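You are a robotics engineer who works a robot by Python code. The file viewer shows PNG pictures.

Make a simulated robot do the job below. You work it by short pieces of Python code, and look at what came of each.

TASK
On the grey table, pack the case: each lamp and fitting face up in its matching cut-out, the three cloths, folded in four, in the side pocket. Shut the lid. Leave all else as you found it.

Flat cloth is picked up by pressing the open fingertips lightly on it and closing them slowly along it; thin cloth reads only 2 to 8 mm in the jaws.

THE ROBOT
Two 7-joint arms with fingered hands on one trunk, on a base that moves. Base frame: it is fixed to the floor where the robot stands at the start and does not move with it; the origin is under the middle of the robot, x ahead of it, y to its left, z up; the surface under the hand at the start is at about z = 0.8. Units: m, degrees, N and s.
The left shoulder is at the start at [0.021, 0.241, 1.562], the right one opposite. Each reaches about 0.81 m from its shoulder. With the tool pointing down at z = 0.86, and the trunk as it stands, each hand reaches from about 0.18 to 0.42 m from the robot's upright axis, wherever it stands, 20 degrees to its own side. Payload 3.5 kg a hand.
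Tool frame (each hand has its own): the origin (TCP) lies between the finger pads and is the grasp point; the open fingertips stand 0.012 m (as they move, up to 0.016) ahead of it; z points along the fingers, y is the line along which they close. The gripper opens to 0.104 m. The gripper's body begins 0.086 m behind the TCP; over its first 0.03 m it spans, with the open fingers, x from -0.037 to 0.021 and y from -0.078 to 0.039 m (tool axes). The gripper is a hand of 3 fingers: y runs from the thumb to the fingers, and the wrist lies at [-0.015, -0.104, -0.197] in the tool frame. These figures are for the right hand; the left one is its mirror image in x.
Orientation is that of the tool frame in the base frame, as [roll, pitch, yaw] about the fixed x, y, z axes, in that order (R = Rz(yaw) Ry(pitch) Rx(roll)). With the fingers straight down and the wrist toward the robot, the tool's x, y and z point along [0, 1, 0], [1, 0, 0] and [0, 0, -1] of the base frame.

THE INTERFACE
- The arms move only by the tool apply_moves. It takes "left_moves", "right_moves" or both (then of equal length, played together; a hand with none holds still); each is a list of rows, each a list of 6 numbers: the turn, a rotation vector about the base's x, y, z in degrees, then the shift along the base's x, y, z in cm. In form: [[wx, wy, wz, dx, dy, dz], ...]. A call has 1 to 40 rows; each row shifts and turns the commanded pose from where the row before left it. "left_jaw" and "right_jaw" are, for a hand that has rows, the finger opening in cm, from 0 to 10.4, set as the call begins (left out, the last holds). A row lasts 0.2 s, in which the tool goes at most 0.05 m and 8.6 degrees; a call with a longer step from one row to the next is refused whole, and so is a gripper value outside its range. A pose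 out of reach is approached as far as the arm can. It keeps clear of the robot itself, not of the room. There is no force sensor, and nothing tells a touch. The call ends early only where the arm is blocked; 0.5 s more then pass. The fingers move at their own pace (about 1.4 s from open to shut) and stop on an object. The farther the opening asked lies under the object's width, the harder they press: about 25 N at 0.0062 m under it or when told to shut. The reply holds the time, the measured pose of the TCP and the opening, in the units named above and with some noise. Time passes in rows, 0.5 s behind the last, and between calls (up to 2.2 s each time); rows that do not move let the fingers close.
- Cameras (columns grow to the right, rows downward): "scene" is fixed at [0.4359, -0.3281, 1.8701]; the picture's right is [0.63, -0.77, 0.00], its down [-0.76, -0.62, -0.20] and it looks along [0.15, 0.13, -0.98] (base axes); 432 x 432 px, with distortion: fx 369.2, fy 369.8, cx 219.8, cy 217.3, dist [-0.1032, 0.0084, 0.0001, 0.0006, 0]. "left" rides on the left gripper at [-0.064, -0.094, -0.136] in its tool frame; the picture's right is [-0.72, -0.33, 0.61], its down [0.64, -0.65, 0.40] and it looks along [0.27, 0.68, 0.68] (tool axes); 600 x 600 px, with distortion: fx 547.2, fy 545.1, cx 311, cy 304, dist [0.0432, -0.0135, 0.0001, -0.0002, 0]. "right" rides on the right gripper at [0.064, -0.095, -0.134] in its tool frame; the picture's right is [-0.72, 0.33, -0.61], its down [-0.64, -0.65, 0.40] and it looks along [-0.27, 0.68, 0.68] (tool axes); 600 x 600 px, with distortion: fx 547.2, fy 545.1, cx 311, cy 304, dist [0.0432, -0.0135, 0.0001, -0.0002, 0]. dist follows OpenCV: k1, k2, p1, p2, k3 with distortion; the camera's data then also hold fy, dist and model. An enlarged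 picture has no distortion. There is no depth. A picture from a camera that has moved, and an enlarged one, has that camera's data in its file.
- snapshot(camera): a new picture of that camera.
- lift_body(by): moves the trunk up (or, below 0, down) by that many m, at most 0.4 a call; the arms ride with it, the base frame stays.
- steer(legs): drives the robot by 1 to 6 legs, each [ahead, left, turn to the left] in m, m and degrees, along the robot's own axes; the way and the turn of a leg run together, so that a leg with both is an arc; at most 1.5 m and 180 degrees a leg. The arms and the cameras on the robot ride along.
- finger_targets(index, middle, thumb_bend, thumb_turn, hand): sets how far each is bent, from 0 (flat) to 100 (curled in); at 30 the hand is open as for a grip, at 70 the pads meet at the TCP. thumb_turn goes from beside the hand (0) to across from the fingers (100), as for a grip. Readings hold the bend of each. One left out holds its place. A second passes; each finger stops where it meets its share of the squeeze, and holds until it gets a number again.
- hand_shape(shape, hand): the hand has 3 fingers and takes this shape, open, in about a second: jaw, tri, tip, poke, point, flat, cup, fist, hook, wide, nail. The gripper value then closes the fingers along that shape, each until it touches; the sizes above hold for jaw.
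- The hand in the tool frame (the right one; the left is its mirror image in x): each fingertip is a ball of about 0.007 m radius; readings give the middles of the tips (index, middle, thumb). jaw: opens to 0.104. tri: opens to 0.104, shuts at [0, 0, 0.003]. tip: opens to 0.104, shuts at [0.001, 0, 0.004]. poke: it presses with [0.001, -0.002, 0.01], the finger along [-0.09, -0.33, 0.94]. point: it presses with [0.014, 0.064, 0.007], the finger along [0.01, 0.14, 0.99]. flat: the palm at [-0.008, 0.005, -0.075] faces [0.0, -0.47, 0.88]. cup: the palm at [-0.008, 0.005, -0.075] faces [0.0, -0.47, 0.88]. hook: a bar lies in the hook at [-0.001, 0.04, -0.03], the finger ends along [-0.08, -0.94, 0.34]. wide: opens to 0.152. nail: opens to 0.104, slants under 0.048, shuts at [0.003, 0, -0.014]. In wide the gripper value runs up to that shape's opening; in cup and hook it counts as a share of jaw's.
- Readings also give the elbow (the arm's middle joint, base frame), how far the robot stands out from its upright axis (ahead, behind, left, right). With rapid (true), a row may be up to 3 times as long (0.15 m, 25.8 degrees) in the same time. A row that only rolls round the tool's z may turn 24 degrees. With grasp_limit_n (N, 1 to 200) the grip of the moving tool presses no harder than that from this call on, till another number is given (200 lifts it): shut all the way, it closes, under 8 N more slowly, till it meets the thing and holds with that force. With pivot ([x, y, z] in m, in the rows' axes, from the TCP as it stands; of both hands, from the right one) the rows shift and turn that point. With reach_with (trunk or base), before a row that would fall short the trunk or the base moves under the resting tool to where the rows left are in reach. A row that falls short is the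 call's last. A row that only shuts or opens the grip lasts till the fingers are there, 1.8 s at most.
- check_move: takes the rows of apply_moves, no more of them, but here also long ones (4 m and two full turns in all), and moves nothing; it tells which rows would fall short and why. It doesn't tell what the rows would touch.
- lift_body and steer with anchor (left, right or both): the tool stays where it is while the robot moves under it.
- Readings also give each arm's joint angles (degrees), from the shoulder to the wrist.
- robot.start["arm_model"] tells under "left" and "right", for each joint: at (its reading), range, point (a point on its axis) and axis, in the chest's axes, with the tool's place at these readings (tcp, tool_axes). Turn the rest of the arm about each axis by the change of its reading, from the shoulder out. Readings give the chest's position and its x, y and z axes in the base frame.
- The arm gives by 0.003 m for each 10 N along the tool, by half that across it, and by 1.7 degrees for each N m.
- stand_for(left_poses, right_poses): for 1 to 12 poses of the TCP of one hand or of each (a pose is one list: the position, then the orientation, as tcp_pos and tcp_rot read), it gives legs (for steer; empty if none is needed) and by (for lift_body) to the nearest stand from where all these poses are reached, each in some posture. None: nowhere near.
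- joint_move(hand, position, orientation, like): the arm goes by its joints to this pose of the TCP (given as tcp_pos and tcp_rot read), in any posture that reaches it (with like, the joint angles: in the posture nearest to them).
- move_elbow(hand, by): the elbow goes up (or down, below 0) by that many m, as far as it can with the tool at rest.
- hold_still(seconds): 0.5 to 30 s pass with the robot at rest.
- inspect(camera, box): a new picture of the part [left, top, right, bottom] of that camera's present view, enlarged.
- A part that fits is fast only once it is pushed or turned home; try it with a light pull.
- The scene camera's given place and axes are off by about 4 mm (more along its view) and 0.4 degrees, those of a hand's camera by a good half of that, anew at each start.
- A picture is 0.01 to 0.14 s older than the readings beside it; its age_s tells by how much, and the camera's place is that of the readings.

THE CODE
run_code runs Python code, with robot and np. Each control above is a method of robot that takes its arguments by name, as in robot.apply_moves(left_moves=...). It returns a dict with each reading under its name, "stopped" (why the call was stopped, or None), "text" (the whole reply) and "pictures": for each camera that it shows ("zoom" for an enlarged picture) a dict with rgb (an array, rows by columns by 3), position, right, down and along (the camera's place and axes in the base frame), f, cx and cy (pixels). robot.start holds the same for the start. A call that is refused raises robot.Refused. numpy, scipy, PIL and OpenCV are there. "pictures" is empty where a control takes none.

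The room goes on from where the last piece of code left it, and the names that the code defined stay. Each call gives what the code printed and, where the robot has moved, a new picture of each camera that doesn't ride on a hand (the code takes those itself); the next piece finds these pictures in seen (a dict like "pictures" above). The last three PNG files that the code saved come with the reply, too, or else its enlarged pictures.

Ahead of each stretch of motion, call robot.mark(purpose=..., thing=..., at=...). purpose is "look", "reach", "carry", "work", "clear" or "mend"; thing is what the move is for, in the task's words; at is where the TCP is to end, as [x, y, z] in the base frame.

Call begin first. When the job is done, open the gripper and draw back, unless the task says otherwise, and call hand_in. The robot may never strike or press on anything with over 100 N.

Request:
begin()

```text
The code runs in /workdir/runs/start0.
time_s: 0.0
left_tcp_pos: [0.2812, -0.0364, 1.0943]
left_tcp_rot: [-180.0, 0.0, 90.0]
left_grip_width: 0.1037
left_shape: jaw
left_bend: [30.0, 30.0, 30.0, 97.0]
left_fingertips: [[-0.0064, 0.058, 0.0029], [0.0109, 0.0586, 0.0038], [0.0, -0.0589, 0.002]]
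left_joint angles: [10.4, 5.3, -70.0, 102.6, -23.2, -88.2, 69.0]
left_elbow: [0.085, 0.242, 1.266]
right_tcp_pos: [0.3116, -0.448, 1.1438]
right_tcp_rot: [-180.0, -0.1, 90.0]
right_grip_width: 0.1037
right_shape: jaw
right_bend: [30.0, 30.0, 30.0, 97.0]
right_fingertips: [[0.0059, 0.0577, 0.0026], [-0.0114, 0.059, 0.0048], [0.0005, -0.0597, 0.002]]
right_joint angles: [-16.4, 92.6, -35.0, 113.8, 4.0, -22.3, 88.4]
right_elbow: [0.043, -0.543, 1.553]
trunk travel left (down, up): [-0.656, 0.098]
robot x, y, heading: [-0.0016, 0.0009, 0.2]
stands out: [0.39, 0.24, 0.31, 0.6]
chest position: [0.0007, -0.0, 1.5624]
chest axes: [[1.0, 0.0, -0.002], [0.0, 1.0, 0.0], [0.002, 0.0, 1.0]]
at 0 s; pictures: scene
```

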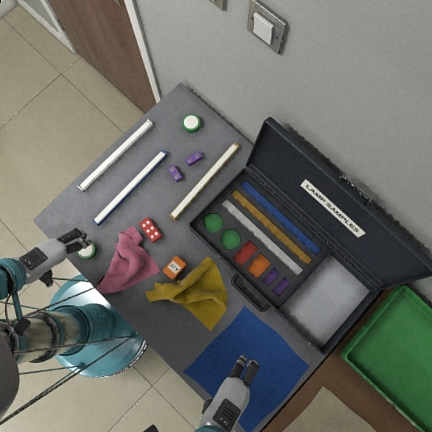

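```python
import json
print(robot.start.keys())
for k,v in robot.start['pictures'].items():
    print(k,{a:(b if a!='rgb' else b.shape) for a,b in v.items()})
print(json.dumps(robot.start['arm_model'],default=lambda o:o.tolist()))
from PIL import Image
import os
def save(p,name):
    Image.fromarray(p['rgb']).save(name)
r=robot.inspect(camera='scene',box=[170,100,432,362])
print(r['text']); 
z=r['pictures']['zoom']; print({a:(b if a!='rgb' else b.shape) for a,b in z.items()}); save(z,'z1.png')
r=robot.inspect(camera='scene',box=[40,80,260,300]); save(r['pictures']['zoom'],'z2.png')
r=robot.inspect(camera='scene',box=[90,212,310,432]); save(r['pictures']['zoom'],'z3.png')
```

```text
dict_keys(['stopped', 'text', 'time_s', 'left_tcp_pos', 'left_tcp_rot', 'left_grip_width', 'left_shape', 'left_bend', 'left_fingertips', 'left_joint angles', 'left_elbow', 'right_tcp_pos', 'right_tcp_rot', 'right_grip_width', 'right_shape', 'right_bend', 'right_fingertips', 'right_joint angles', 'right_elbow', 'trunk travel left (down, up)', 'robot x, y, heading', 'stands out', 'chest position', 'chest axes', 'pictures', 'arm_model'])
scene {'position': array([ 0.4359, -0.3281,  1.8701]), 'right': array([ 0.6348, -0.7726,  0.    ]), 'down': array([-0.7572, -0.6221, -0.1989]), 'along': array([ 0.1537,  0.1263, -0.98  ]), 'f': 369.2, 'cx': 219.8, 'cy': 217.3, 'fy': 369.8, 'dist': array([-1.032e-01,  8.400e-03,  1.000e-04,  6.000e-04,  0.000e+00]), 'model': 'radial', 'age_s': 0.055, 'rgb': (432, 432, 3)}
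right {'position': array([ 0.2176, -0.3845,  1.2788]), 'right': array([ 0.3279, -0.7194,  0.6124]), 'down': array([-0.6526, -0.6411, -0.4038]), 'along': array([ 0.6831, -0.2672, -0.6797]), 'f': 547.2, 'cx': 311.0, 'cy': 304.0, 'fy': 545.1, 'dist': array([ 0.0432, -0.0135,  0.0001, -0.0002,  0.    ]), 'model': 'radial', 'age_s': 0.045, 'rgb': (600, 600, 3)}
left {'position': array([ 0.1865, -0.1006,  1.2291]), 'right': array([-0.326 , -0.7195, -0.6132]), 'down': array([-0.6531,  0.6404, -0.4041]), 'along': array([ 0.6834,  0.2688, -0.6788]), 'f': 547.2, 'cx': 311.0, 'cy': 304.0, 'fy': 545.1, 'dist': array([ 0.0432, -0.0135,  0.0001, -0.0002,  0.    ]), 'model': 'radial', 'age_s': 0.041, 'rgb': (600, 600, 3)}
{"left": {"at": [10.42, 5.33, -69.95, 102.63, -23.18, -88.18, 68.97], "range": [[-66.0, 170.0], [-23.0, 147.0], [-147.0, 147.0], [2.0, 144.0], [-164.0, 164.0], [-115.0, 115.0], [-172.0, 172.0]], "point": [[0.02, 0.1735, 0.0], [0.02, 0.2405, 0.0], [0.0363, 0.2489, -0.0886], [0.0844, 0.2417, -0.296], [0.1189, 0.1553, -0.3066], [0.1766, -0.0214, -0.2705], [0.2098, -0.0214, -0.3144]], "axis": [[0.0, -1.0, 0.0], [0.9835, 0.0, 0.1809], [-0.1801, -0.0929, 0.9793], [-0.9182, -0.3413, -0.2012], [-0.305, 0.933, -0.1909], [-0.7445, -0.3586, -0.5631], [-0.6033, 0.0, 0.7975]], "slides": [false, false, false, false, false, false, false], "tcp": [0.2814, -0.0364, -0.4675], "tool_axes": [[0.0002, 1.0, 0.0002], [1.0, -0.0002, 0.0018], [0.0018, 0.0002, -1.0]]}, "right": {"at": [-16.36, 92.6, -35.0, 113.83, 4.04, -22.27, 88.41], "range": [[-66.0, 170.0], [-23.0, 147.0], [-147.0, 147.0], [2.0, 144.0], [-164.0, 164.0], [-115.0, 115.0], [-172.0, 172.0]], "point": [[0.02, -0.1735, 0.0], [0.02, -0.2405, 0.0], [0.0211, -0.3309, 0.0039], [0.0418, -0.5426, -0.0093], [0.0998, -0.5353, -0.0824],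 [0.207, -0.4634, -0.2209], [0.2402, -0.4633, -0.2648]], "axis": [[0.0, -1.0, 0.0], [-0.9595, 0.0, 0.2816], [0.0128, -0.999, 0.0435], [0.7808, 0.0372, 0.6236], [0.5662, 0.3798, -0.7316], [0.7975, -0.028, 0.6027], [0.6029, 0.0011, -0.7978]], "slides": [false, false, false, false, false, false, false], "tcp": [0.3117, -0.448, -0.418], "tool_axes": [[-0.0005, 1.0, 0.001], [1.0, 0.0005, 0.0014], [0.0014, 0.001, -1.0]]}}
1.57 times; it has an f, cx and cy of its own
{'position': array([ 0.4359, -0.3281,  1.8701]), 'right': array([ 0.6348, -0.7726,  0.    ]), 'down': array([-0.7572, -0.6221, -0.1989]), 'along': array([ 0.1537,  0.1263, -0.98  ]), 'f': 579.5, 'cx': 80.2, 'cy': 192.6, 'age_s': 0.055, 'rgb': (432, 432, 3)}
at 0 s; pictures: z1.png, z2.png, z3.png
```

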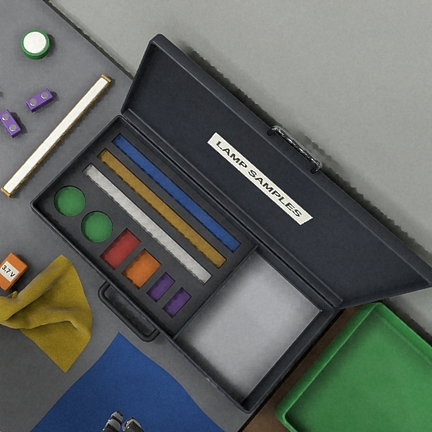

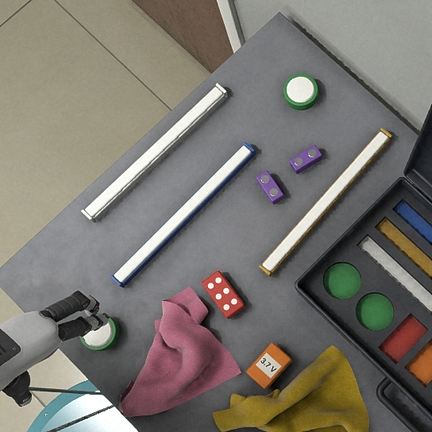

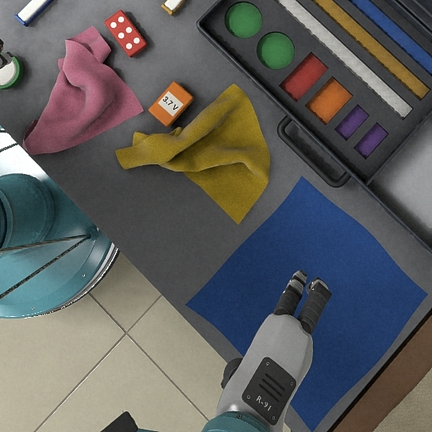

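```python
for c in ['left','right','scene']:
    r=robot.snapshot(camera=c); p=r['pictures'][c]
    globals()['S0_'+c]=p
    im=Image.fromarray(p['rgb'])
    if c=='scene': im=im.resize((1296,1296),Image.BICUBIC)
    im.save(f's_{c}.png')
```

```text
at 0 s; pictures: s_left.png, s_right.png, s_scene.png
```

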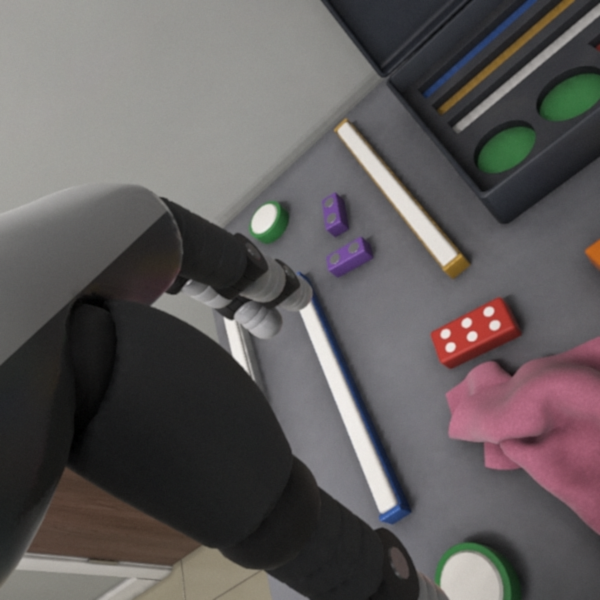

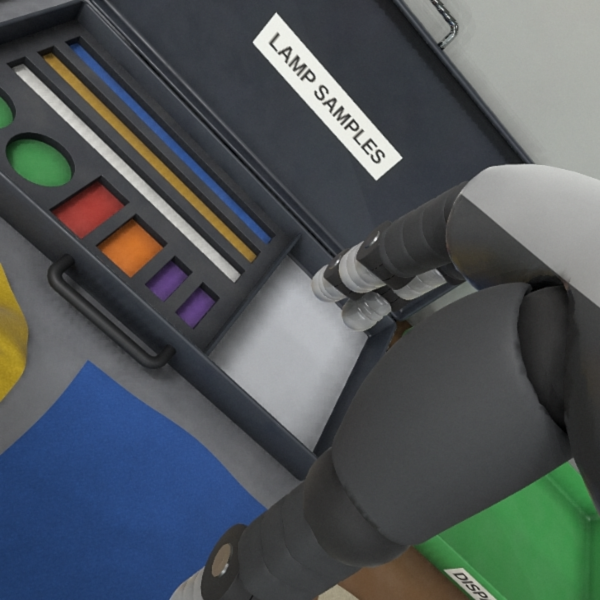

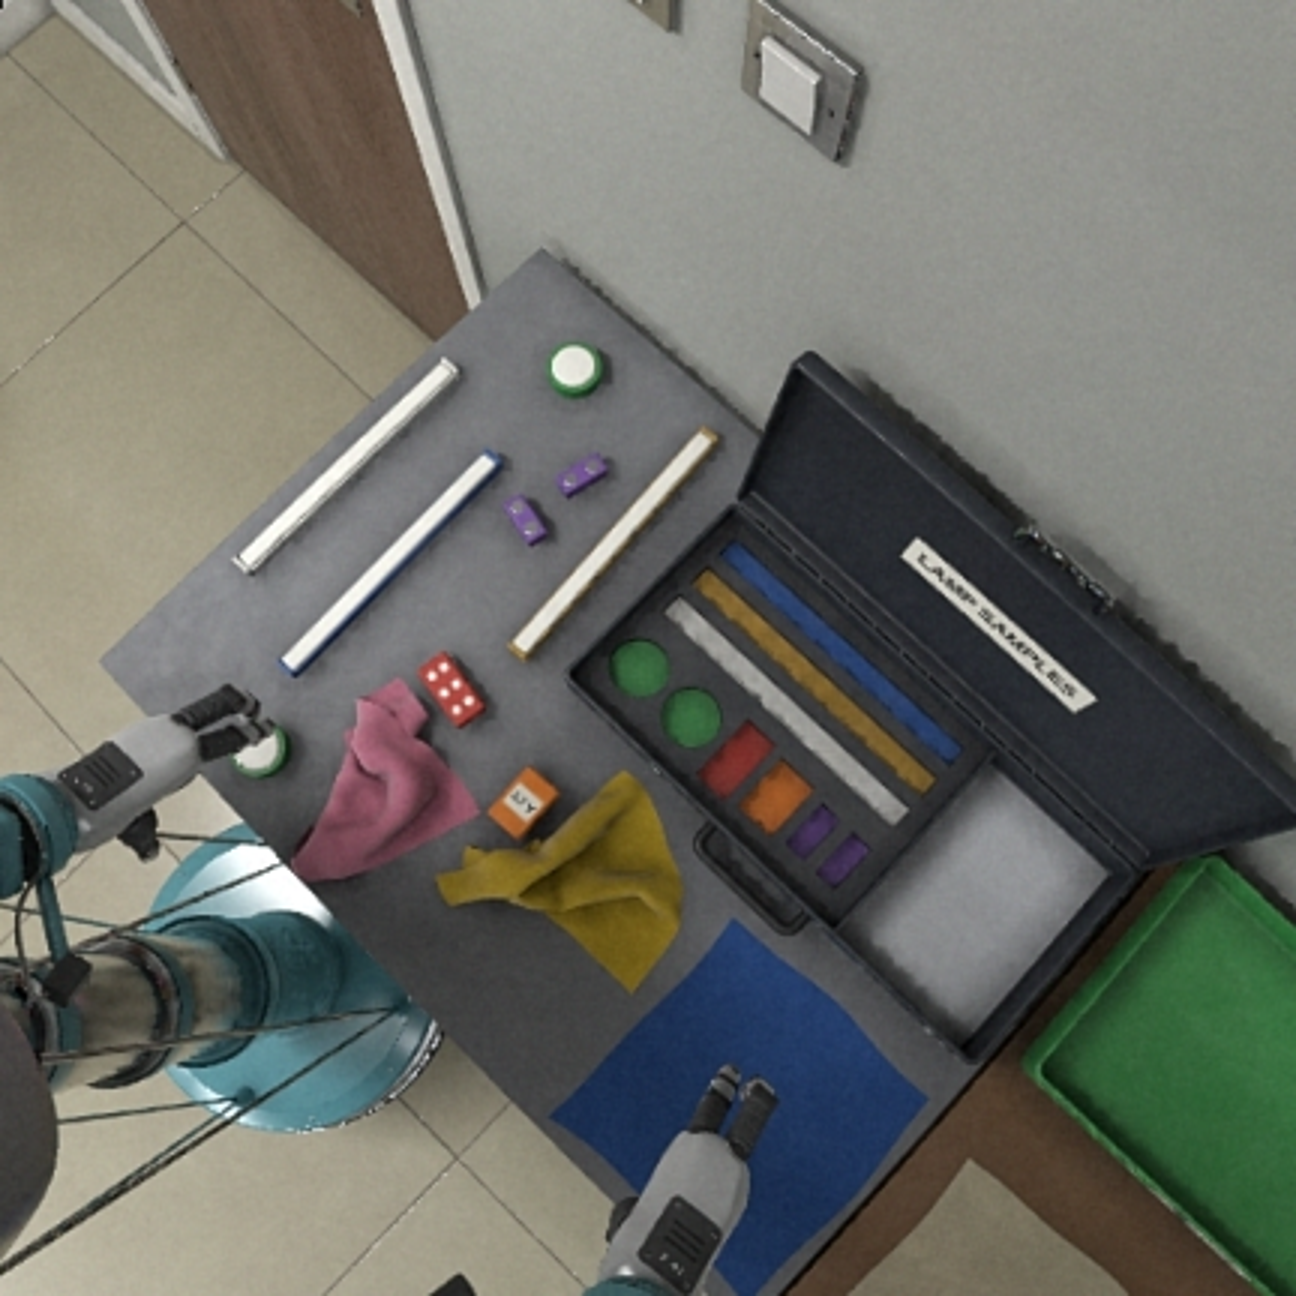

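```python
import cv2, numpy as np, time
from scipy.spatial.transform import Rotation as Rot
from PIL import Image, ImageDraw, ImageFont
np.set_printoptions(precision=4,suppress=True,linewidth=160)
def cam_R(p): return np.array([p['right'],p['down'],p['along']],float)
def proj(p,P):
    P=np.asarray(P,float); sh=P.shape[:-1]; Q=(P.reshape(-1,3)-p['position'])@cam_R(p).T
    x=Q[:,0]/Q[:,2]; y=Q[:,1]/Q[:,2]
    if p.get('dist') is not None:
        k1,k2,p1,p2,k3=p['dist']; r2=x*x+y*y; c=1+k1*r2+k2*r2**2+k3*r2**3
        x,y=x*c+2*p1*x*y+p2*(r2+2*x*x), y*c+p1*(r2+2*y*y)+2*p2*x*y
    uv=np.stack([p['f']*x+p['cx'],p.get('fy',p['f'])*y+p['cy']],-1)
    uv[Q[:,2]<=0.01]=-1e5
    return uv.reshape(sh+(2,))
def ray(p,uv):
    uv=np.asarray(uv,float).reshape(-1,2)
    x=(uv[:,0]-p['cx'])/p['f']; y=(uv[:,1]-p['cy'])/p.get('fy',p['f'])
    if p.get('dist') is not None:
        n=cv2.undistortPoints(np.stack([x,y],-1).reshape(-1,1,2),np.eye(3),np.array(p['dist'],float)).reshape(-1,2); x,y=n[:,0],n[:,1]
    d=np.stack([x,y,np.ones_like(x)],-1)@cam_R(p)
    return d/np.linalg.norm(d,axis=1,keepdims=True)
def onz(p,uv,z):
    d=ray(p,uv); t=(z-p['position'][2])/d[:,2]
    return np.squeeze(p['position']+d*t[:,None])
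def tri(obs):
    A=np.zeros((3,3)); b=np.zeros(3)
    for p,uv in obs:
        d=ray(p,uv)[0]; M=np.eye(3)-np.outer(d,d); A+=M; b+=M@p['position']
    X=np.linalg.solve(A,b)
    return X,[float(np.linalg.norm(np.cross(X-p['position'],ray(p,uv)[0]))) for p,uv in obs]
def zoom(cam,box):
    return robot.inspect(camera=cam,box=[int(round(b)) for b in box])['pictures']['zoom']
def ortho(ps,x0,x1,y0,y1,z,res=0.001):
    # picture: up=+x, left=+y
    if isinstance(ps,dict): ps=[ps]
    xs=x1-(np.arange(int(round((x1-x0)/res)))+.5)*res; ys=y1-(np.arange(int(round((y1-y0)/res)))+.5)*res
    X,Y=np.meshgrid(xs,ys,indexing='ij'); P=np.stack([X,Y,np.full_like(X,z)],-1)
    acc=np.zeros(X.shape+(3,)); w=np.zeros(X.shape)
    for p in ps:
        uv=proj(p,P).astype(np.float32); h,wd=p['rgb'].shape[:2]
        m=np.clip(np.minimum(np.minimum(uv[...,0],wd-1-uv[...,0]),np.minimum(uv[...,1],h-1-uv[...,1])),0,20)
        acc+=cv2.remap(p['rgb'],uv[...,0],uv[...,1],cv2.INTER_CUBIC)*m[...,None]; w+=m
    return (acc/np.maximum(w,1e-6)[...,None]).clip(0,255).astype(np.uint8)
def grid(img,x0,x1,y0,y1,step=0.05,gamma=1.0,lines=True):
    img=(255*(img/255.)**gamma).astype(np.uint8)
    im=Image.fromarray(img); d=ImageDraw.Draw(im,'RGBA'); H,W=img.shape[:2]
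    for x in np.arange(np.ceil(x0/step)*step,x1,step):
        v=(x1-x)/(x1-x0)*H-.5
        d.line([(0,v),(W if lines else 10,v)],fill=(0,255,255,70)); d.text((2,v-11),f'{x:.2f}',fill=(255,255,0,255))
    for y in np.arange(np.ceil(y0/step)*step,y1,step):
        u=(y1-y)/(y1-y0)*W-.5
        d.line([(u,0),(u,H if lines else 10)],fill=(0,255,255,70)); d.text((u+2,2),f'{y:.2f}',fill=(255,255,0,255))
    return im
SC=S0_scene
def tiles(x0,x1,y0,y1,z=0.8,size=72):
    P=np.array([[x,y,z] for x in np.arange(x0,x1+.01,.01) for y in np.arange(y0,y1+.01,.01)])
    uv=proj(SC,P); st=size-10; out=[]
    u0,v0=uv.min(0)-5
    cells=set(map(tuple,((uv-[u0+5,v0+5])//st).astype(int)))
    for i,j in sorted(cells):
        l=int(np.clip(u0+i*st,0,432-size)); t=int(np.clip(v0+j*st,0,432-size))
        out.append(zoom('scene',[l,t,l+size,t+size]))
    return out
t=time.time()
T0=tiles(0.15,0.85,-0.75,0.35)
print(len(T0),time.time()-t)
img=ortho(T0,0.1,0.9,-0.8,0.4,0.8,0.0008)
grid(img,0.1,0.9,-0.8,0.4,0.05,0.8).save('map.png')
```

```text
36 18.388431549072266
at 0 s; pictures: map.png
```

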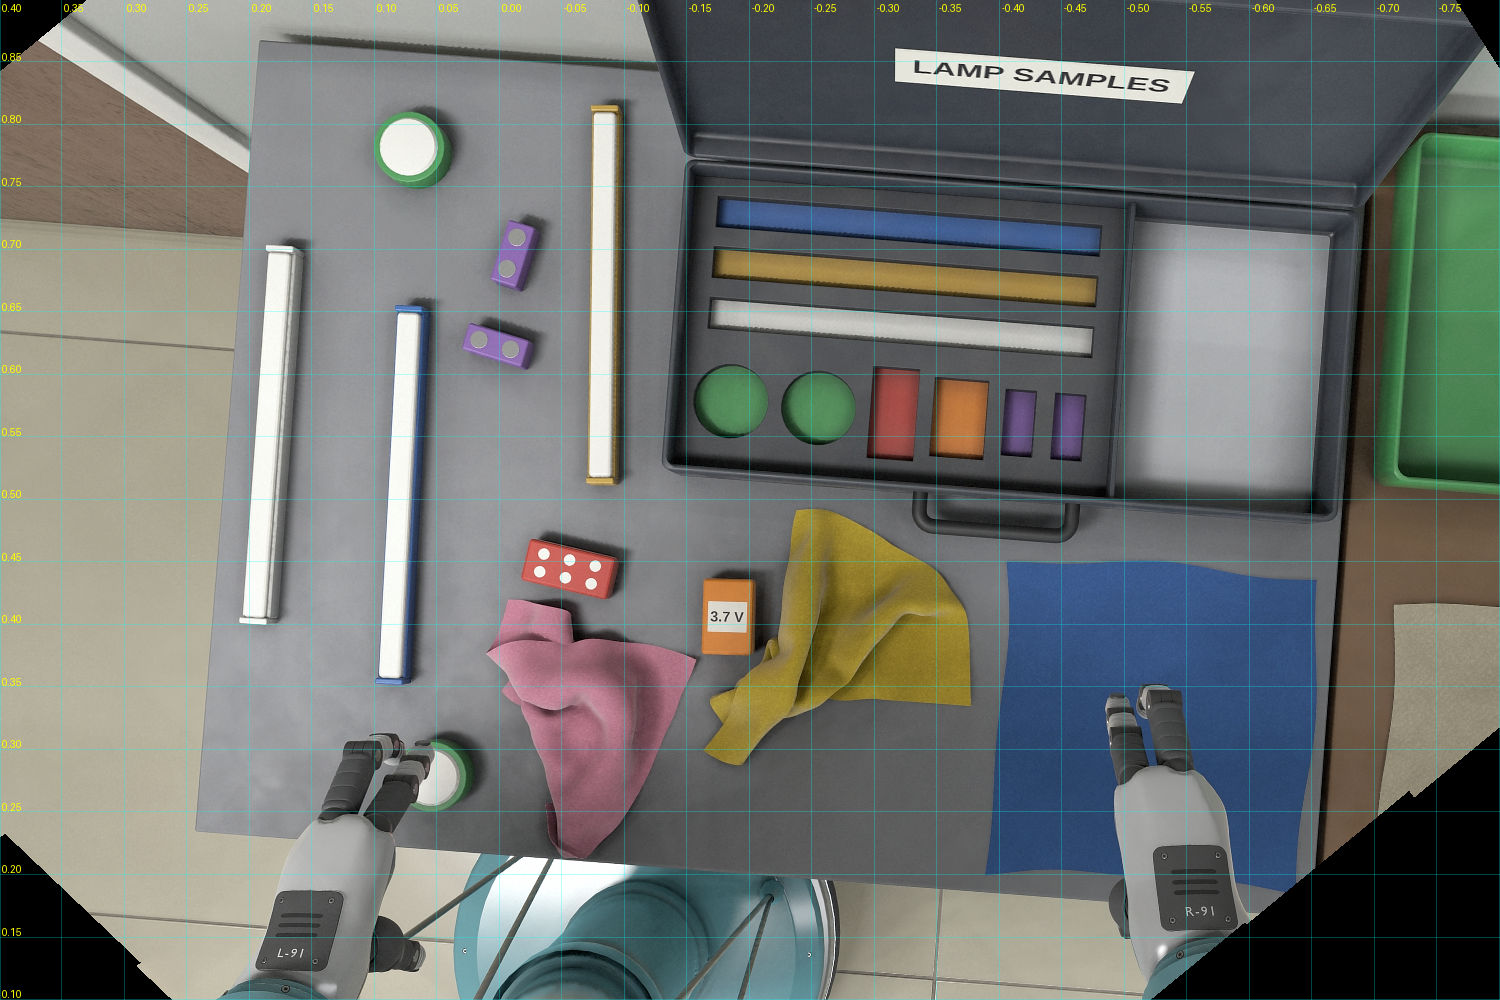

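```python
def hand_tiles(cam,boxes=None,size=200):
    out=[]
    if boxes is None:
        n=int(np.ceil((600-size)/(size-20)))+1
        boxes=[[l,t,l+size,t+size] for l in np.linspace(0,600-size,n) for t in np.linspace(0,600-size,n)]
    return [zoom(cam,b) for b in boxes]
L0=hand_tiles('left'); R0=hand_tiles('right')
print(L0[0]['rgb'].shape,L0[0]['f'],len(L0))
def rerender(ps,base,scale=2.5,box=None):
    # undistorted mosaic in the view of base
    if box is None: box=[0,0,base['rgb'].shape[1],base['rgb'].shape[0]]
    W=int((box[2]-box[0])*scale); H=int((box[3]-box[1])*scale)
    v=dict(position=ps[0]['position'],right=ps[0]['right'],down=ps[0]['down'],along=ps[0]['along'],f=base['f']*scale,cx=(base['cx']-box[0])*scale,cy=(base['cy']-box[1])*scale)
    U,V=np.meshgrid(np.arange(W),np.arange(H))
    P=v['position']+np.stack([(U-v['cx'])/v['f'],(V-v['cy'])/v['f'],np.ones(U.shape)],-1)@cam_R(v)
    acc=np.zeros((H,W,3)); w=np.zeros((H,W))
    for p in ps:
        q=dict(p); q.update({k:v[k] for k in ['position','right','down','along']})
        uv=proj(q,P).astype(np.float32); h,wd=p['rgb'].shape[:2]
        m=np.clip(np.minimum(np.minimum(uv[...,0],wd-1-uv[...,0]),np.minimum(uv[...,1],h-1-uv[...,1])),0,20)
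        if m.max()==0: continue
        acc+=cv2.remap(p['rgb'],uv[...,0],uv[...,1],cv2.INTER_CUBIC)*m[...,None]; w+=m
    v['rgb']=(acc/np.maximum(w,1e-6)[...,None]).clip(0,255).astype(np.uint8)
    return v
def show(p,name,gamma=0.8,step=100):
    img=(255*(p['rgb']/255.)**gamma).astype(np.uint8)
    im=Image.fromarray(img); d=ImageDraw.Draw(im,'RGBA'); H,W=img.shape[:2]
    if step:
        for u in range(0,W,step): d.line([(u,0),(u,8)],fill=(255,255,0,255)); d.text((u+2,8),str(u),fill=(255,255,0,255))
        for v in range(0,H,step): d.line([(0,v),(8,v)],fill=(255,255,0,255)); d.text((10,v),str(v),fill=(255,255,0,255))
    im.save(name)
VL0=rerender(L0,S0_left,3,[200,0,600,600]); VR0=rerender(R0,S0_right,3,[0,0,480,500])
show(VL0,'l.png'); show(VR0,'r.png')
print([p['position'] for p in L0[:3]])
```

```text
(600, 600, 3) 1656.6 16
[array([ 0.1865, -0.1006,  1.2291]), array([ 0.1865, -0.1006,  1.2291]), array([ 0.1865, -0.1006,  1.2291])]
at 0 s; pictures: l.png, r.png
```

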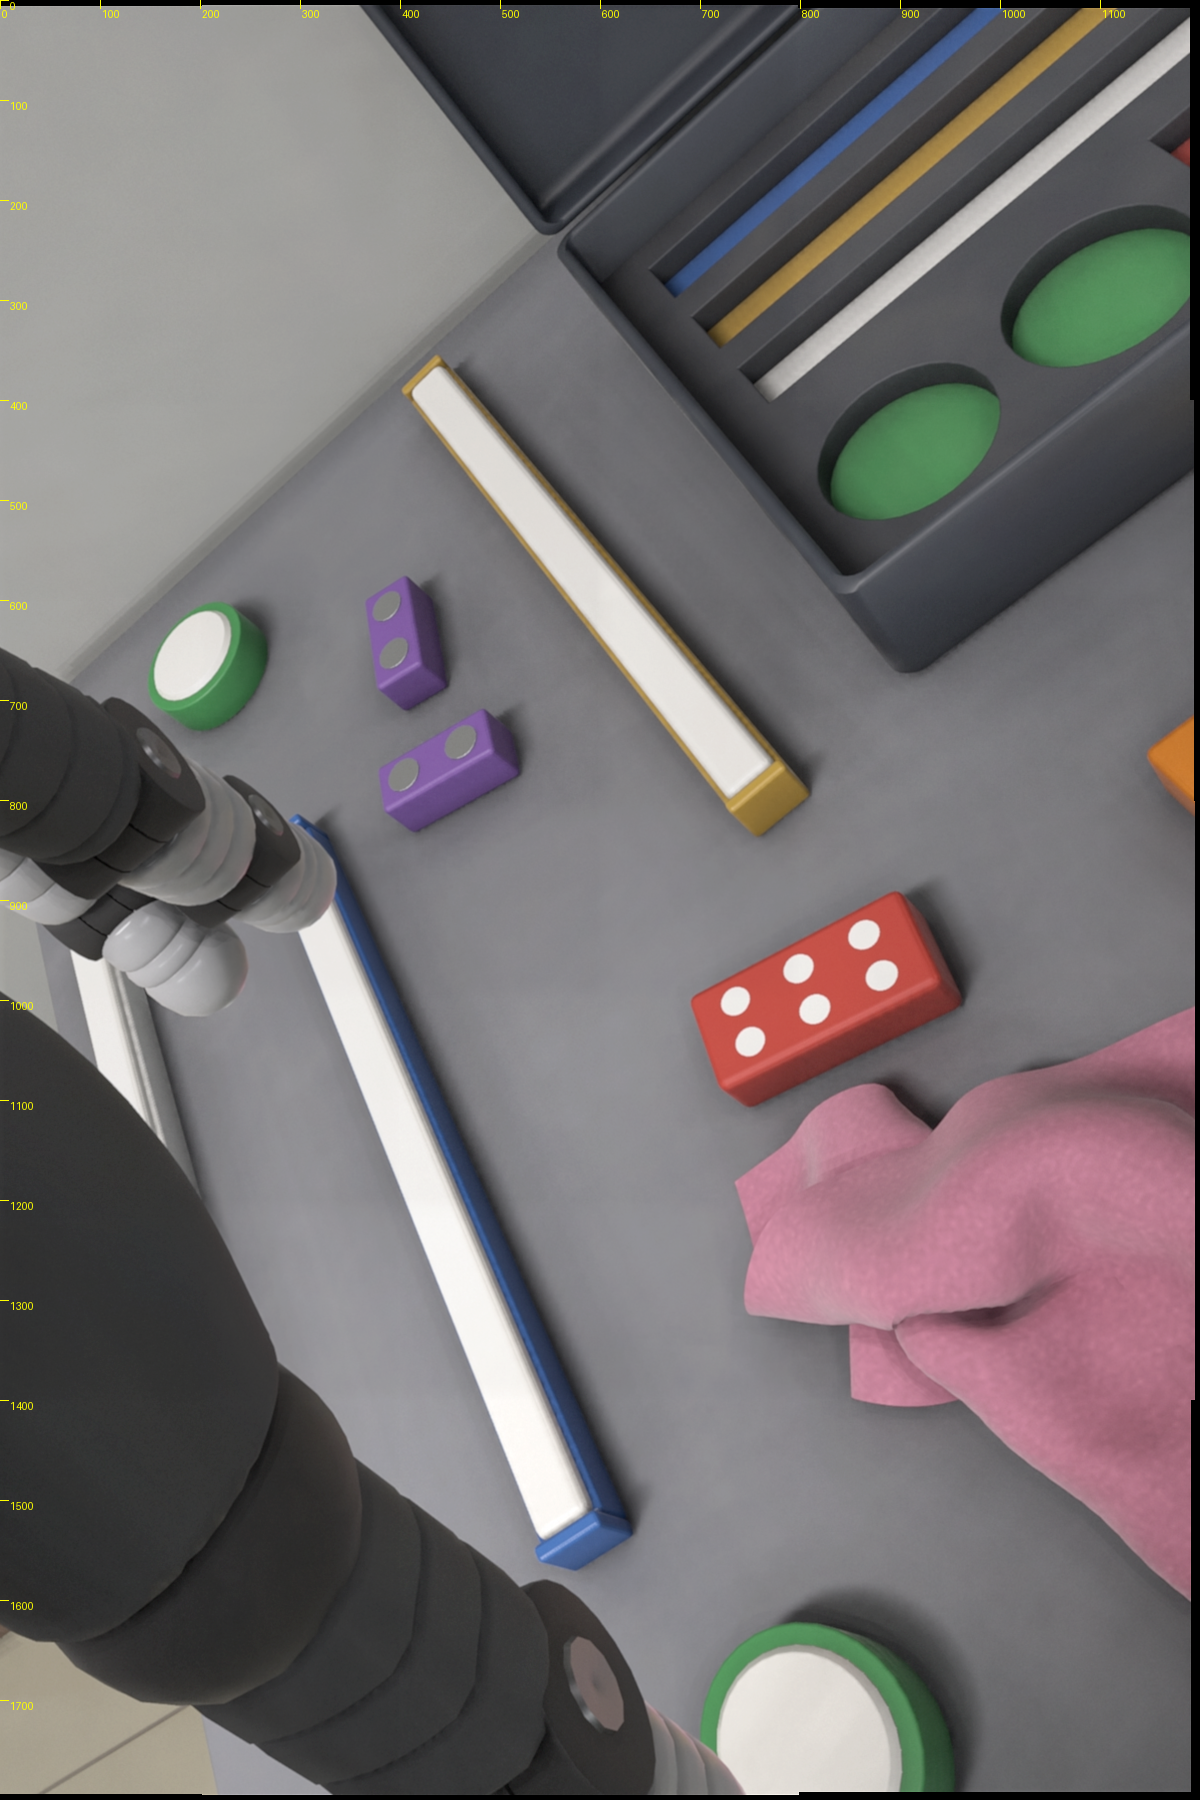

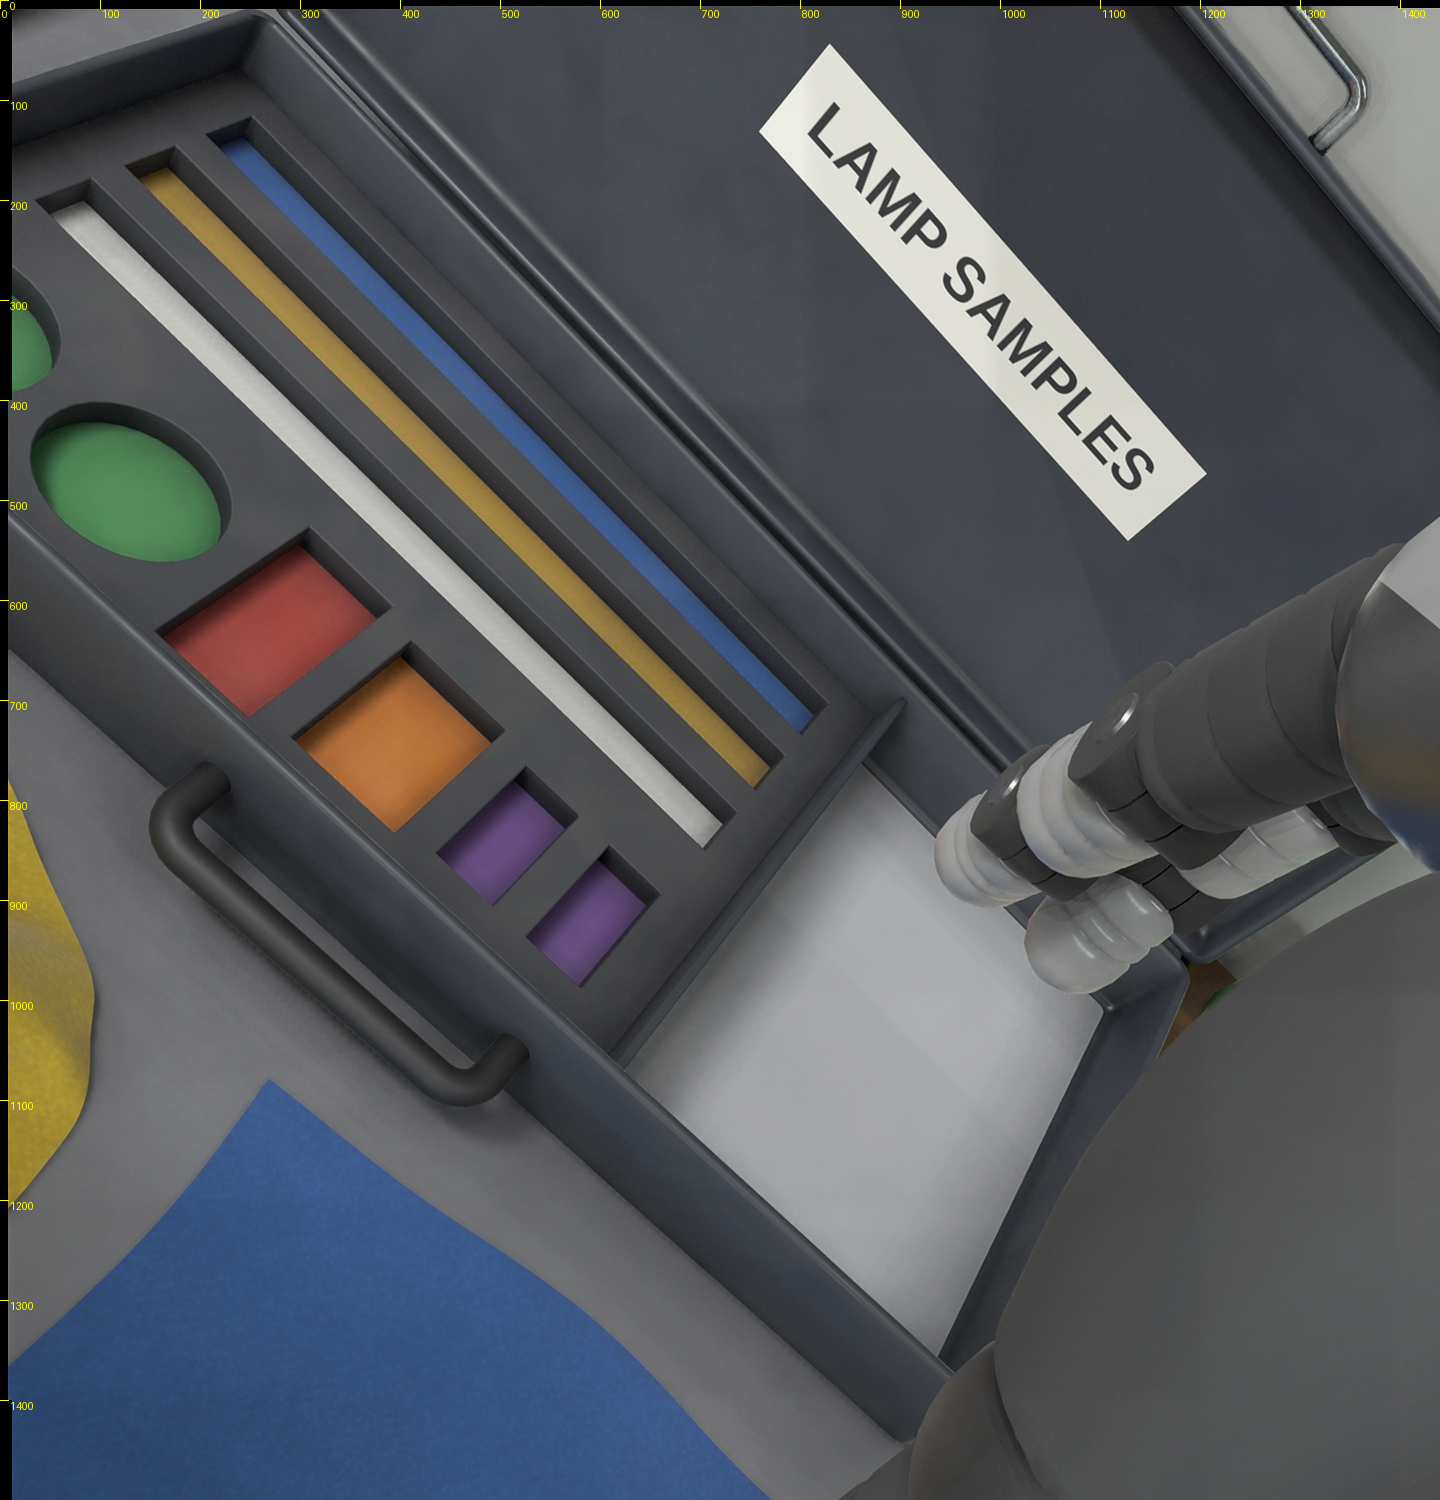

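```python
def omap(ps,x0,x1,y0,y1,z,res):
    # virtual pinhole camera at the true camera place, looking straight down
    if isinstance(ps,dict): ps=[ps]
    img=ortho(ps,x0,x1,y0,y1,z,res); c=np.array(ps[0]['position'],float); h=c[2]-z
    return dict(rgb=img,position=c,right=np.array([0,-1.,0]),down=np.array([-1.,0,0]),along=np.array([0,0,-1.]),f=h/res,cx=(y1-c[1])/res-.5,cy=(x1-c[0])/res-.5)
M1=omap(T0,0.42,0.88,-0.70,-0.10,0.8,0.0004); show(M1,'m1.png',0.6)
M2=omap(T0,0.22,0.84,-0.22,0.24,0.8,0.0004); show(M2,'m2.png',0.8)
```

```text
at 0 s; pictures: m1.png, m2.png
```

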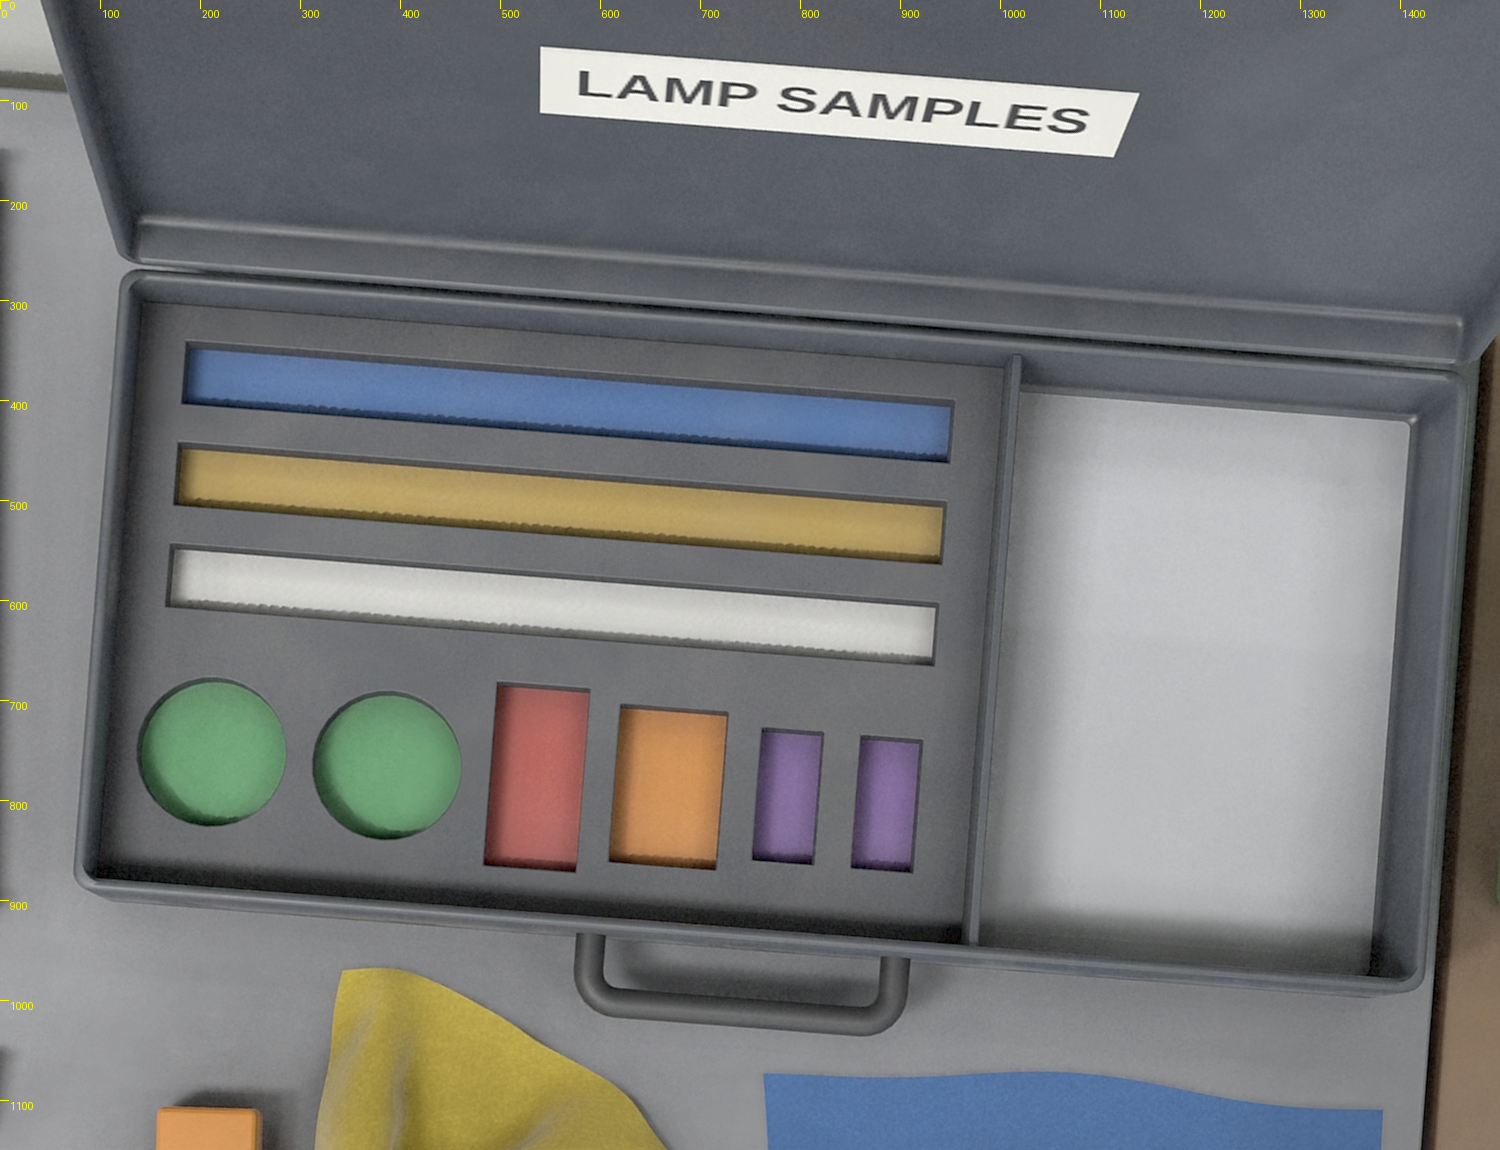

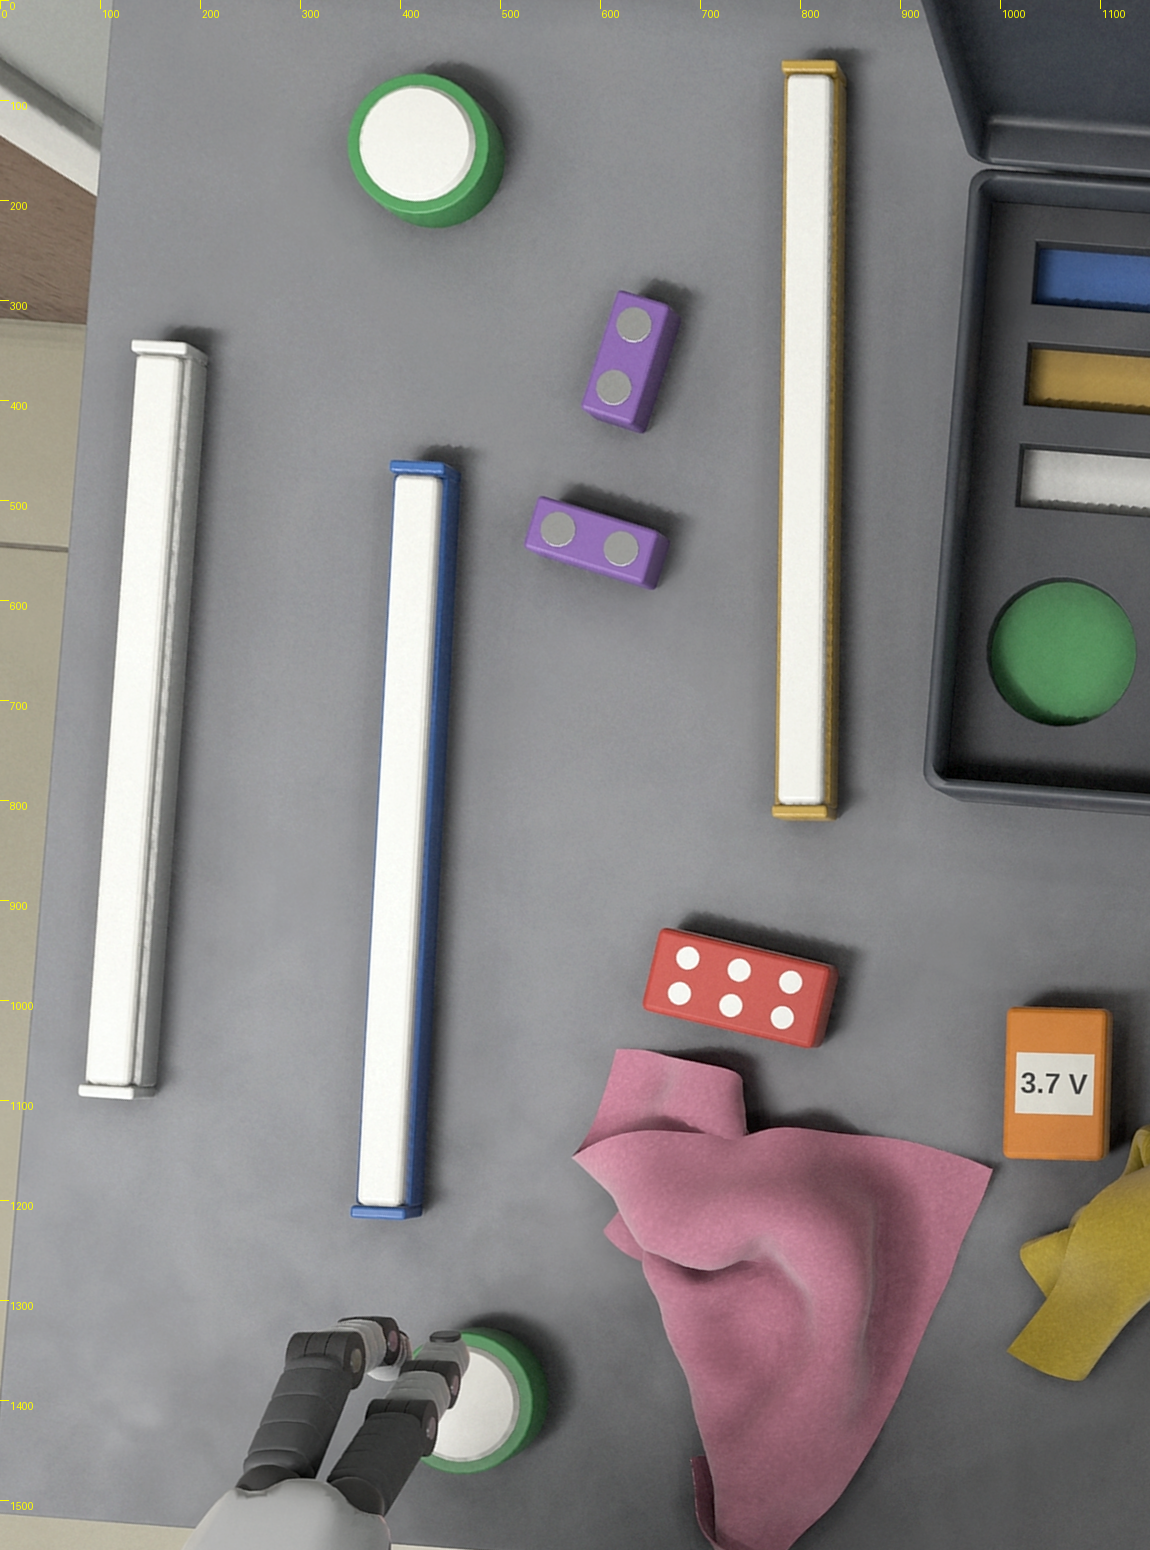

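```python
from scipy.optimize import least_squares
OBS=[]  # (name, cam, pos, R, dir in cam, sigma, viewid)
def add(view,cam,phys,pts,sig=1.5,vid=None):
    R=cam_R(phys); U,_,Vt=np.linalg.svd(R); R=U@Vt
    for n,uv in pts.items():
        d=ray(view,uv)[0]; OBS.append((n,cam,np.array(phys['position'],float),R,R@d,sig/view['f'],vid))
m1=dict(bFL=(186,341),bNL=(182,403),bFR=(954,401),bNR=(950,463),gFL=(178,442),gNL=(174,504),gFR=(946,502),gNR=(942,564),wFL=(170,544),wNL=(165,606),wFR=(938,603),wNR=(934,665),
 rFL=(497,682),rFR=(590,689),rNL=(483,865),rNR=(576,872),oFL=(620,704),oFR=(728,712),oNL=(608,861),oNR=(716,870),p1FL=(762,727),p1FR=(824,732),p1NL=(752,860),p1NR=(814,865),p2FL=(861,735),p2FR=(923,740),p2NL=(851,868),p2NR=(913,872),
 lTL=(541,47),lBL=(540,112),lTR=(1140,93),lBR=(1114,157),cFL=(764,1074))
vr=dict(bFL=(252,117),bNL=(205,134),bFR=(828,704),bNR=(802,734),gFL=(175,146),gNL=(124,165),gFR=(783,756),gNR=(754,788),wFL=(91,179),wNL=(35,200),wFR=(736,812),wNR=(704,848),
 rFL=(309,527),rFR=(392,607),rNL=(154,631),rNR=(248,716),oFL=(411,641),oFR=(505,730),oNL=(290,737),oNR=(394,832),p1FL=(526,766),p1FR=(578,816),p1NL=(436,853),p1NR=(493,905),p2FL=(609,846),p2FR=(660,895),p2NL=(526,937),p2NR=(581,987),
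 lTL=(829,44),lBL=(759,131),lTR=(1206,474),lBR=(1128,540),cFL=(269,1079))
vl=dict(bFL=(649,270),bNL=(675,297),gFL=(692,318),gNL=(720,348),wFL=(739,370),wNL=(771,401),rFL=(1150,140),
 d1=(735,1001),d2=(798,968),d3=(864,934),d4=(750,1041),d5=(815,1009),d6=(881,975),A1=(386,605),A2=(394,653),B1=(403,774),B2=(460,741),P1=(192,655))
m2=dict(d1=(687.5,958),d2=(739,970),d3=(790.5,982),d4=(679,993),d5=(730.5,1005),d6=(782,1017),A1=(633,325),A2=(613.5,387),B1=(557,529),B2=(620.5,548.5),P1=(417,143))
add(M1,'scene',SC,m1); add(M2,'scene',SC,m2); add(VR0,'right',VR0,vr,vid='R0'); add(VL0,'left',VL0,vl,vid='L0')
CAL={c:np.zeros(6) for c in ['scene','left','right']}
SIG={'scene':np.array([.004,.004,.006]+[np.radians(.4)]*3),'left':np.array([.0024]*3+[np.radians(.24)]*3),'right':np.array([.0024]*3+[np.radians(.24)]*3)}
FOAM=[k for k in m1 if k[0] in 'bgwrop']
PLANES=[FOAM,['d%d'%i for i in range(1,7)],['A1','A2','B1','B2']]
ZFIX={}
def BA(verbose=True):
    global CAL,PT
    names=sorted({o[0] for o in OBS if sum(q[0]==o[0] for q in OBS)>1})
    obs=[o for o in OBS if o[0] in names]
    cams=list(CAL); vids=sorted({o[6] for o in obs if o[6]})
    X0=[]
    for n in names:
        A=np.zeros((3,3)); b=np.zeros(3)
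        for o in obs:
            if o[0]==n:
                d=o[3].T@o[4]; M=np.eye(3)-np.outer(d,d); A+=M; b+=M@o[2]
        X0.append(np.linalg.solve(A,b))
    pi=np.array([names.index(o[0]) for o in obs]); ci=np.array([cams.index(o[1]) for o in obs]); vi=np.array([vids.index(o[6]) if o[6] else len(vids) for o in obs])
    pos=np.array([o[2] for o in obs]); Rs=np.array([o[3] for o in obs]); D=np.array([o[4] for o in obs]); sg=np.array([o[5] for o in obs])
    S=np.array([SIG[c] for c in cams]); SV=np.array([.0006]*3+[np.radians(.08)]*3); nv=len(vids)
    def un(x): return x[:18].reshape(3,6)*S, np.vstack([x[18:18+6*nv].reshape(nv,6)*SV,np.zeros((1,6))]), x[18+6*nv:].reshape(-1,3)
    def res(x):
        C,V,X=un(x); c=C[ci]+V[vi]
        Q=np.einsum('nij,nj->ni',Rs,X[pi]-pos)-c[:,:3]
        Q=Rot.from_rotvec(c[:,3:]).inv().apply(Q)
        e=(Q[:,:2]/Q[:,2:]-D[:,:2]/D[:,2:])/sg[:,None]
        ex=[]
        for pl in PLANES:
            z=X[[names.index(n) for n in pl if n in names],2]; ex+=list((z-z.mean())/0.0002)
        for n,(z,s) in ZFIX.items(): ex.append((X[names.index(n),2]-z)/s)
        return np.concatenate([e.ravel(),x[:18+6*nv],ex])
    r=least_squares(res,np.concatenate([np.zeros(18+6*nv),np.ravel(X0)]),x_scale='jac',loss='soft_l1',f_scale=2)
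    C,V,X=un(r.x); CAL={c:C[i] for i,c in enumerate(cams)}; PT=dict(zip(names,X))
    global VCAL; VCAL=dict(zip(vids,V))
    cov=np.linalg.inv(r.jac.T@r.jac); sd=np.sqrt(np.diag(cov))[18+6*nv:].reshape(-1,3)
    e=r.fun[:2*len(obs)].reshape(-1,2)
    if verbose:
        print('rms',np.sqrt((e**2).mean()),'worst',[(obs[i][0],obs[i][1],obs[i][6],e[i].round(1)) for i in np.argsort(-np.abs(e).max(1))[:5]])
        for c in CAL: print(c,CAL[c][:3]*1000,np.degrees(CAL[c][3:]))
        print('sd mm',np.median(sd,0)*1000)
BA()
for n in PT: print(n,PT[n])
def fix(p,cam,phys=None,vid=None):
    # corrected copy of a picture
    phys=phys or p; R=cam_R(phys); c=CAL[cam]+(VCAL[vid] if vid in VCAL else 0)
    W=R.T@Rot.from_rotvec(c[3:]).as_matrix()@np.linalg.inv(R.T)
    q=dict(p); q['position']=np.array(phys['position'])+R.T@c[:3]
    for k in ['right','down','along']: q[k]=W@np.array(p[k])
    return q
```

```text
rms 0.2357541959747057 worst [('wNL', 'left', 'L0', array([-0.5,  0.8])), ('wFL', 'left', 'L0', array([ 0.1, -0.8])), ('gFL', 'left', 'L0', array([ 0. , -0.6])), ('gNL', 'scene', None, array([-0.6, -0.3])), ('gNR', 'right', 'R0', array([0.4, 0.5]))]
scene [-1.1349 -1.6217 -1.0668] [0.0526 0.1036 0.0174]
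left [-0.197  -0.5411 -1.9273] [ 0.159  -0.0879  0.0612]
right [-0.9511  0.2886  1.7986] [-0.0498 -0.0779 -0.0665]
sd mm [4.0495 2.5912 4.8336]
A1 [ 0.7063 -0.0197  0.8253]
A2 [ 0.6817 -0.0119  0.8253]
B1 [0.6264 0.01   0.8253]
B2 [ 0.6188 -0.0147  0.8253]
P1 [0.7778 0.0652 0.8242]
bFL [ 0.7375 -0.1779  0.8308]
bFR [ 0.7139 -0.4771  0.8308]
bNL [ 0.7133 -0.1761  0.8308]
bNR [ 0.69   -0.4753  0.8308]
cFL [ 0.4523 -0.4045  0.8064]
d1 [ 0.4586 -0.0407  0.8248]
d2 [ 0.4539 -0.0608  0.8248]
d3 [ 0.4492 -0.0809  0.8248]
d4 [ 0.4449 -0.0374  0.8248]
d5 [ 0.44   -0.0575  0.8248]
d6 [ 0.4355 -0.0775  0.8248]
gFL [ 0.698  -0.1747  0.8308]
gFR [ 0.6744 -0.4738  0.8308]
gNL [ 0.6739 -0.1729  0.8308]
gNR [ 0.6505 -0.4718  0.8308]
lBL [ 0.7815 -0.317   0.9507]
lBR [ 0.7658 -0.5147  0.951 ]
lTL [ 0.7884 -0.3176  0.9896]
lTR [ 0.7732 -0.5154  0.9893]
oFL [ 0.5959 -0.347   0.8308]
oFR [ 0.5929 -0.3889  0.8308]
oNL [ 0.5347 -0.3421  0.8308]
oNR [ 0.5314 -0.3841  0.8308]
p1FL [ 0.5869 -0.402   0.8308]
p1FR [ 0.5849 -0.4261  0.8308]
p1NL [ 0.5353 -0.3981  0.8308]
p1NR [ 0.5335 -0.4222  0.8308]
p2FL [ 0.5837 -0.4406  0.8308]
p2FR [ 0.5817 -0.4648  0.8308]
p2NL [ 0.5321 -0.4367  0.8308]
p2NR [ 0.5305 -0.4607  0.8308]
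rFL [ 0.6047 -0.299   0.8308]
rFR [ 0.6018 -0.3351  0.8308]
rNL [ 0.5333 -0.2934  0.8308]
rNR [ 0.5307 -0.3294  0.8308]
wFL [ 0.6583 -0.1717  0.8308]
wFR [ 0.6352 -0.4707  0.8308]
wNL [ 0.6342 -0.1701  0.8308]
wNR [ 0.6112 -0.4687  0.8308]
at 0 s; pictures: none, as the robot has not moved
```

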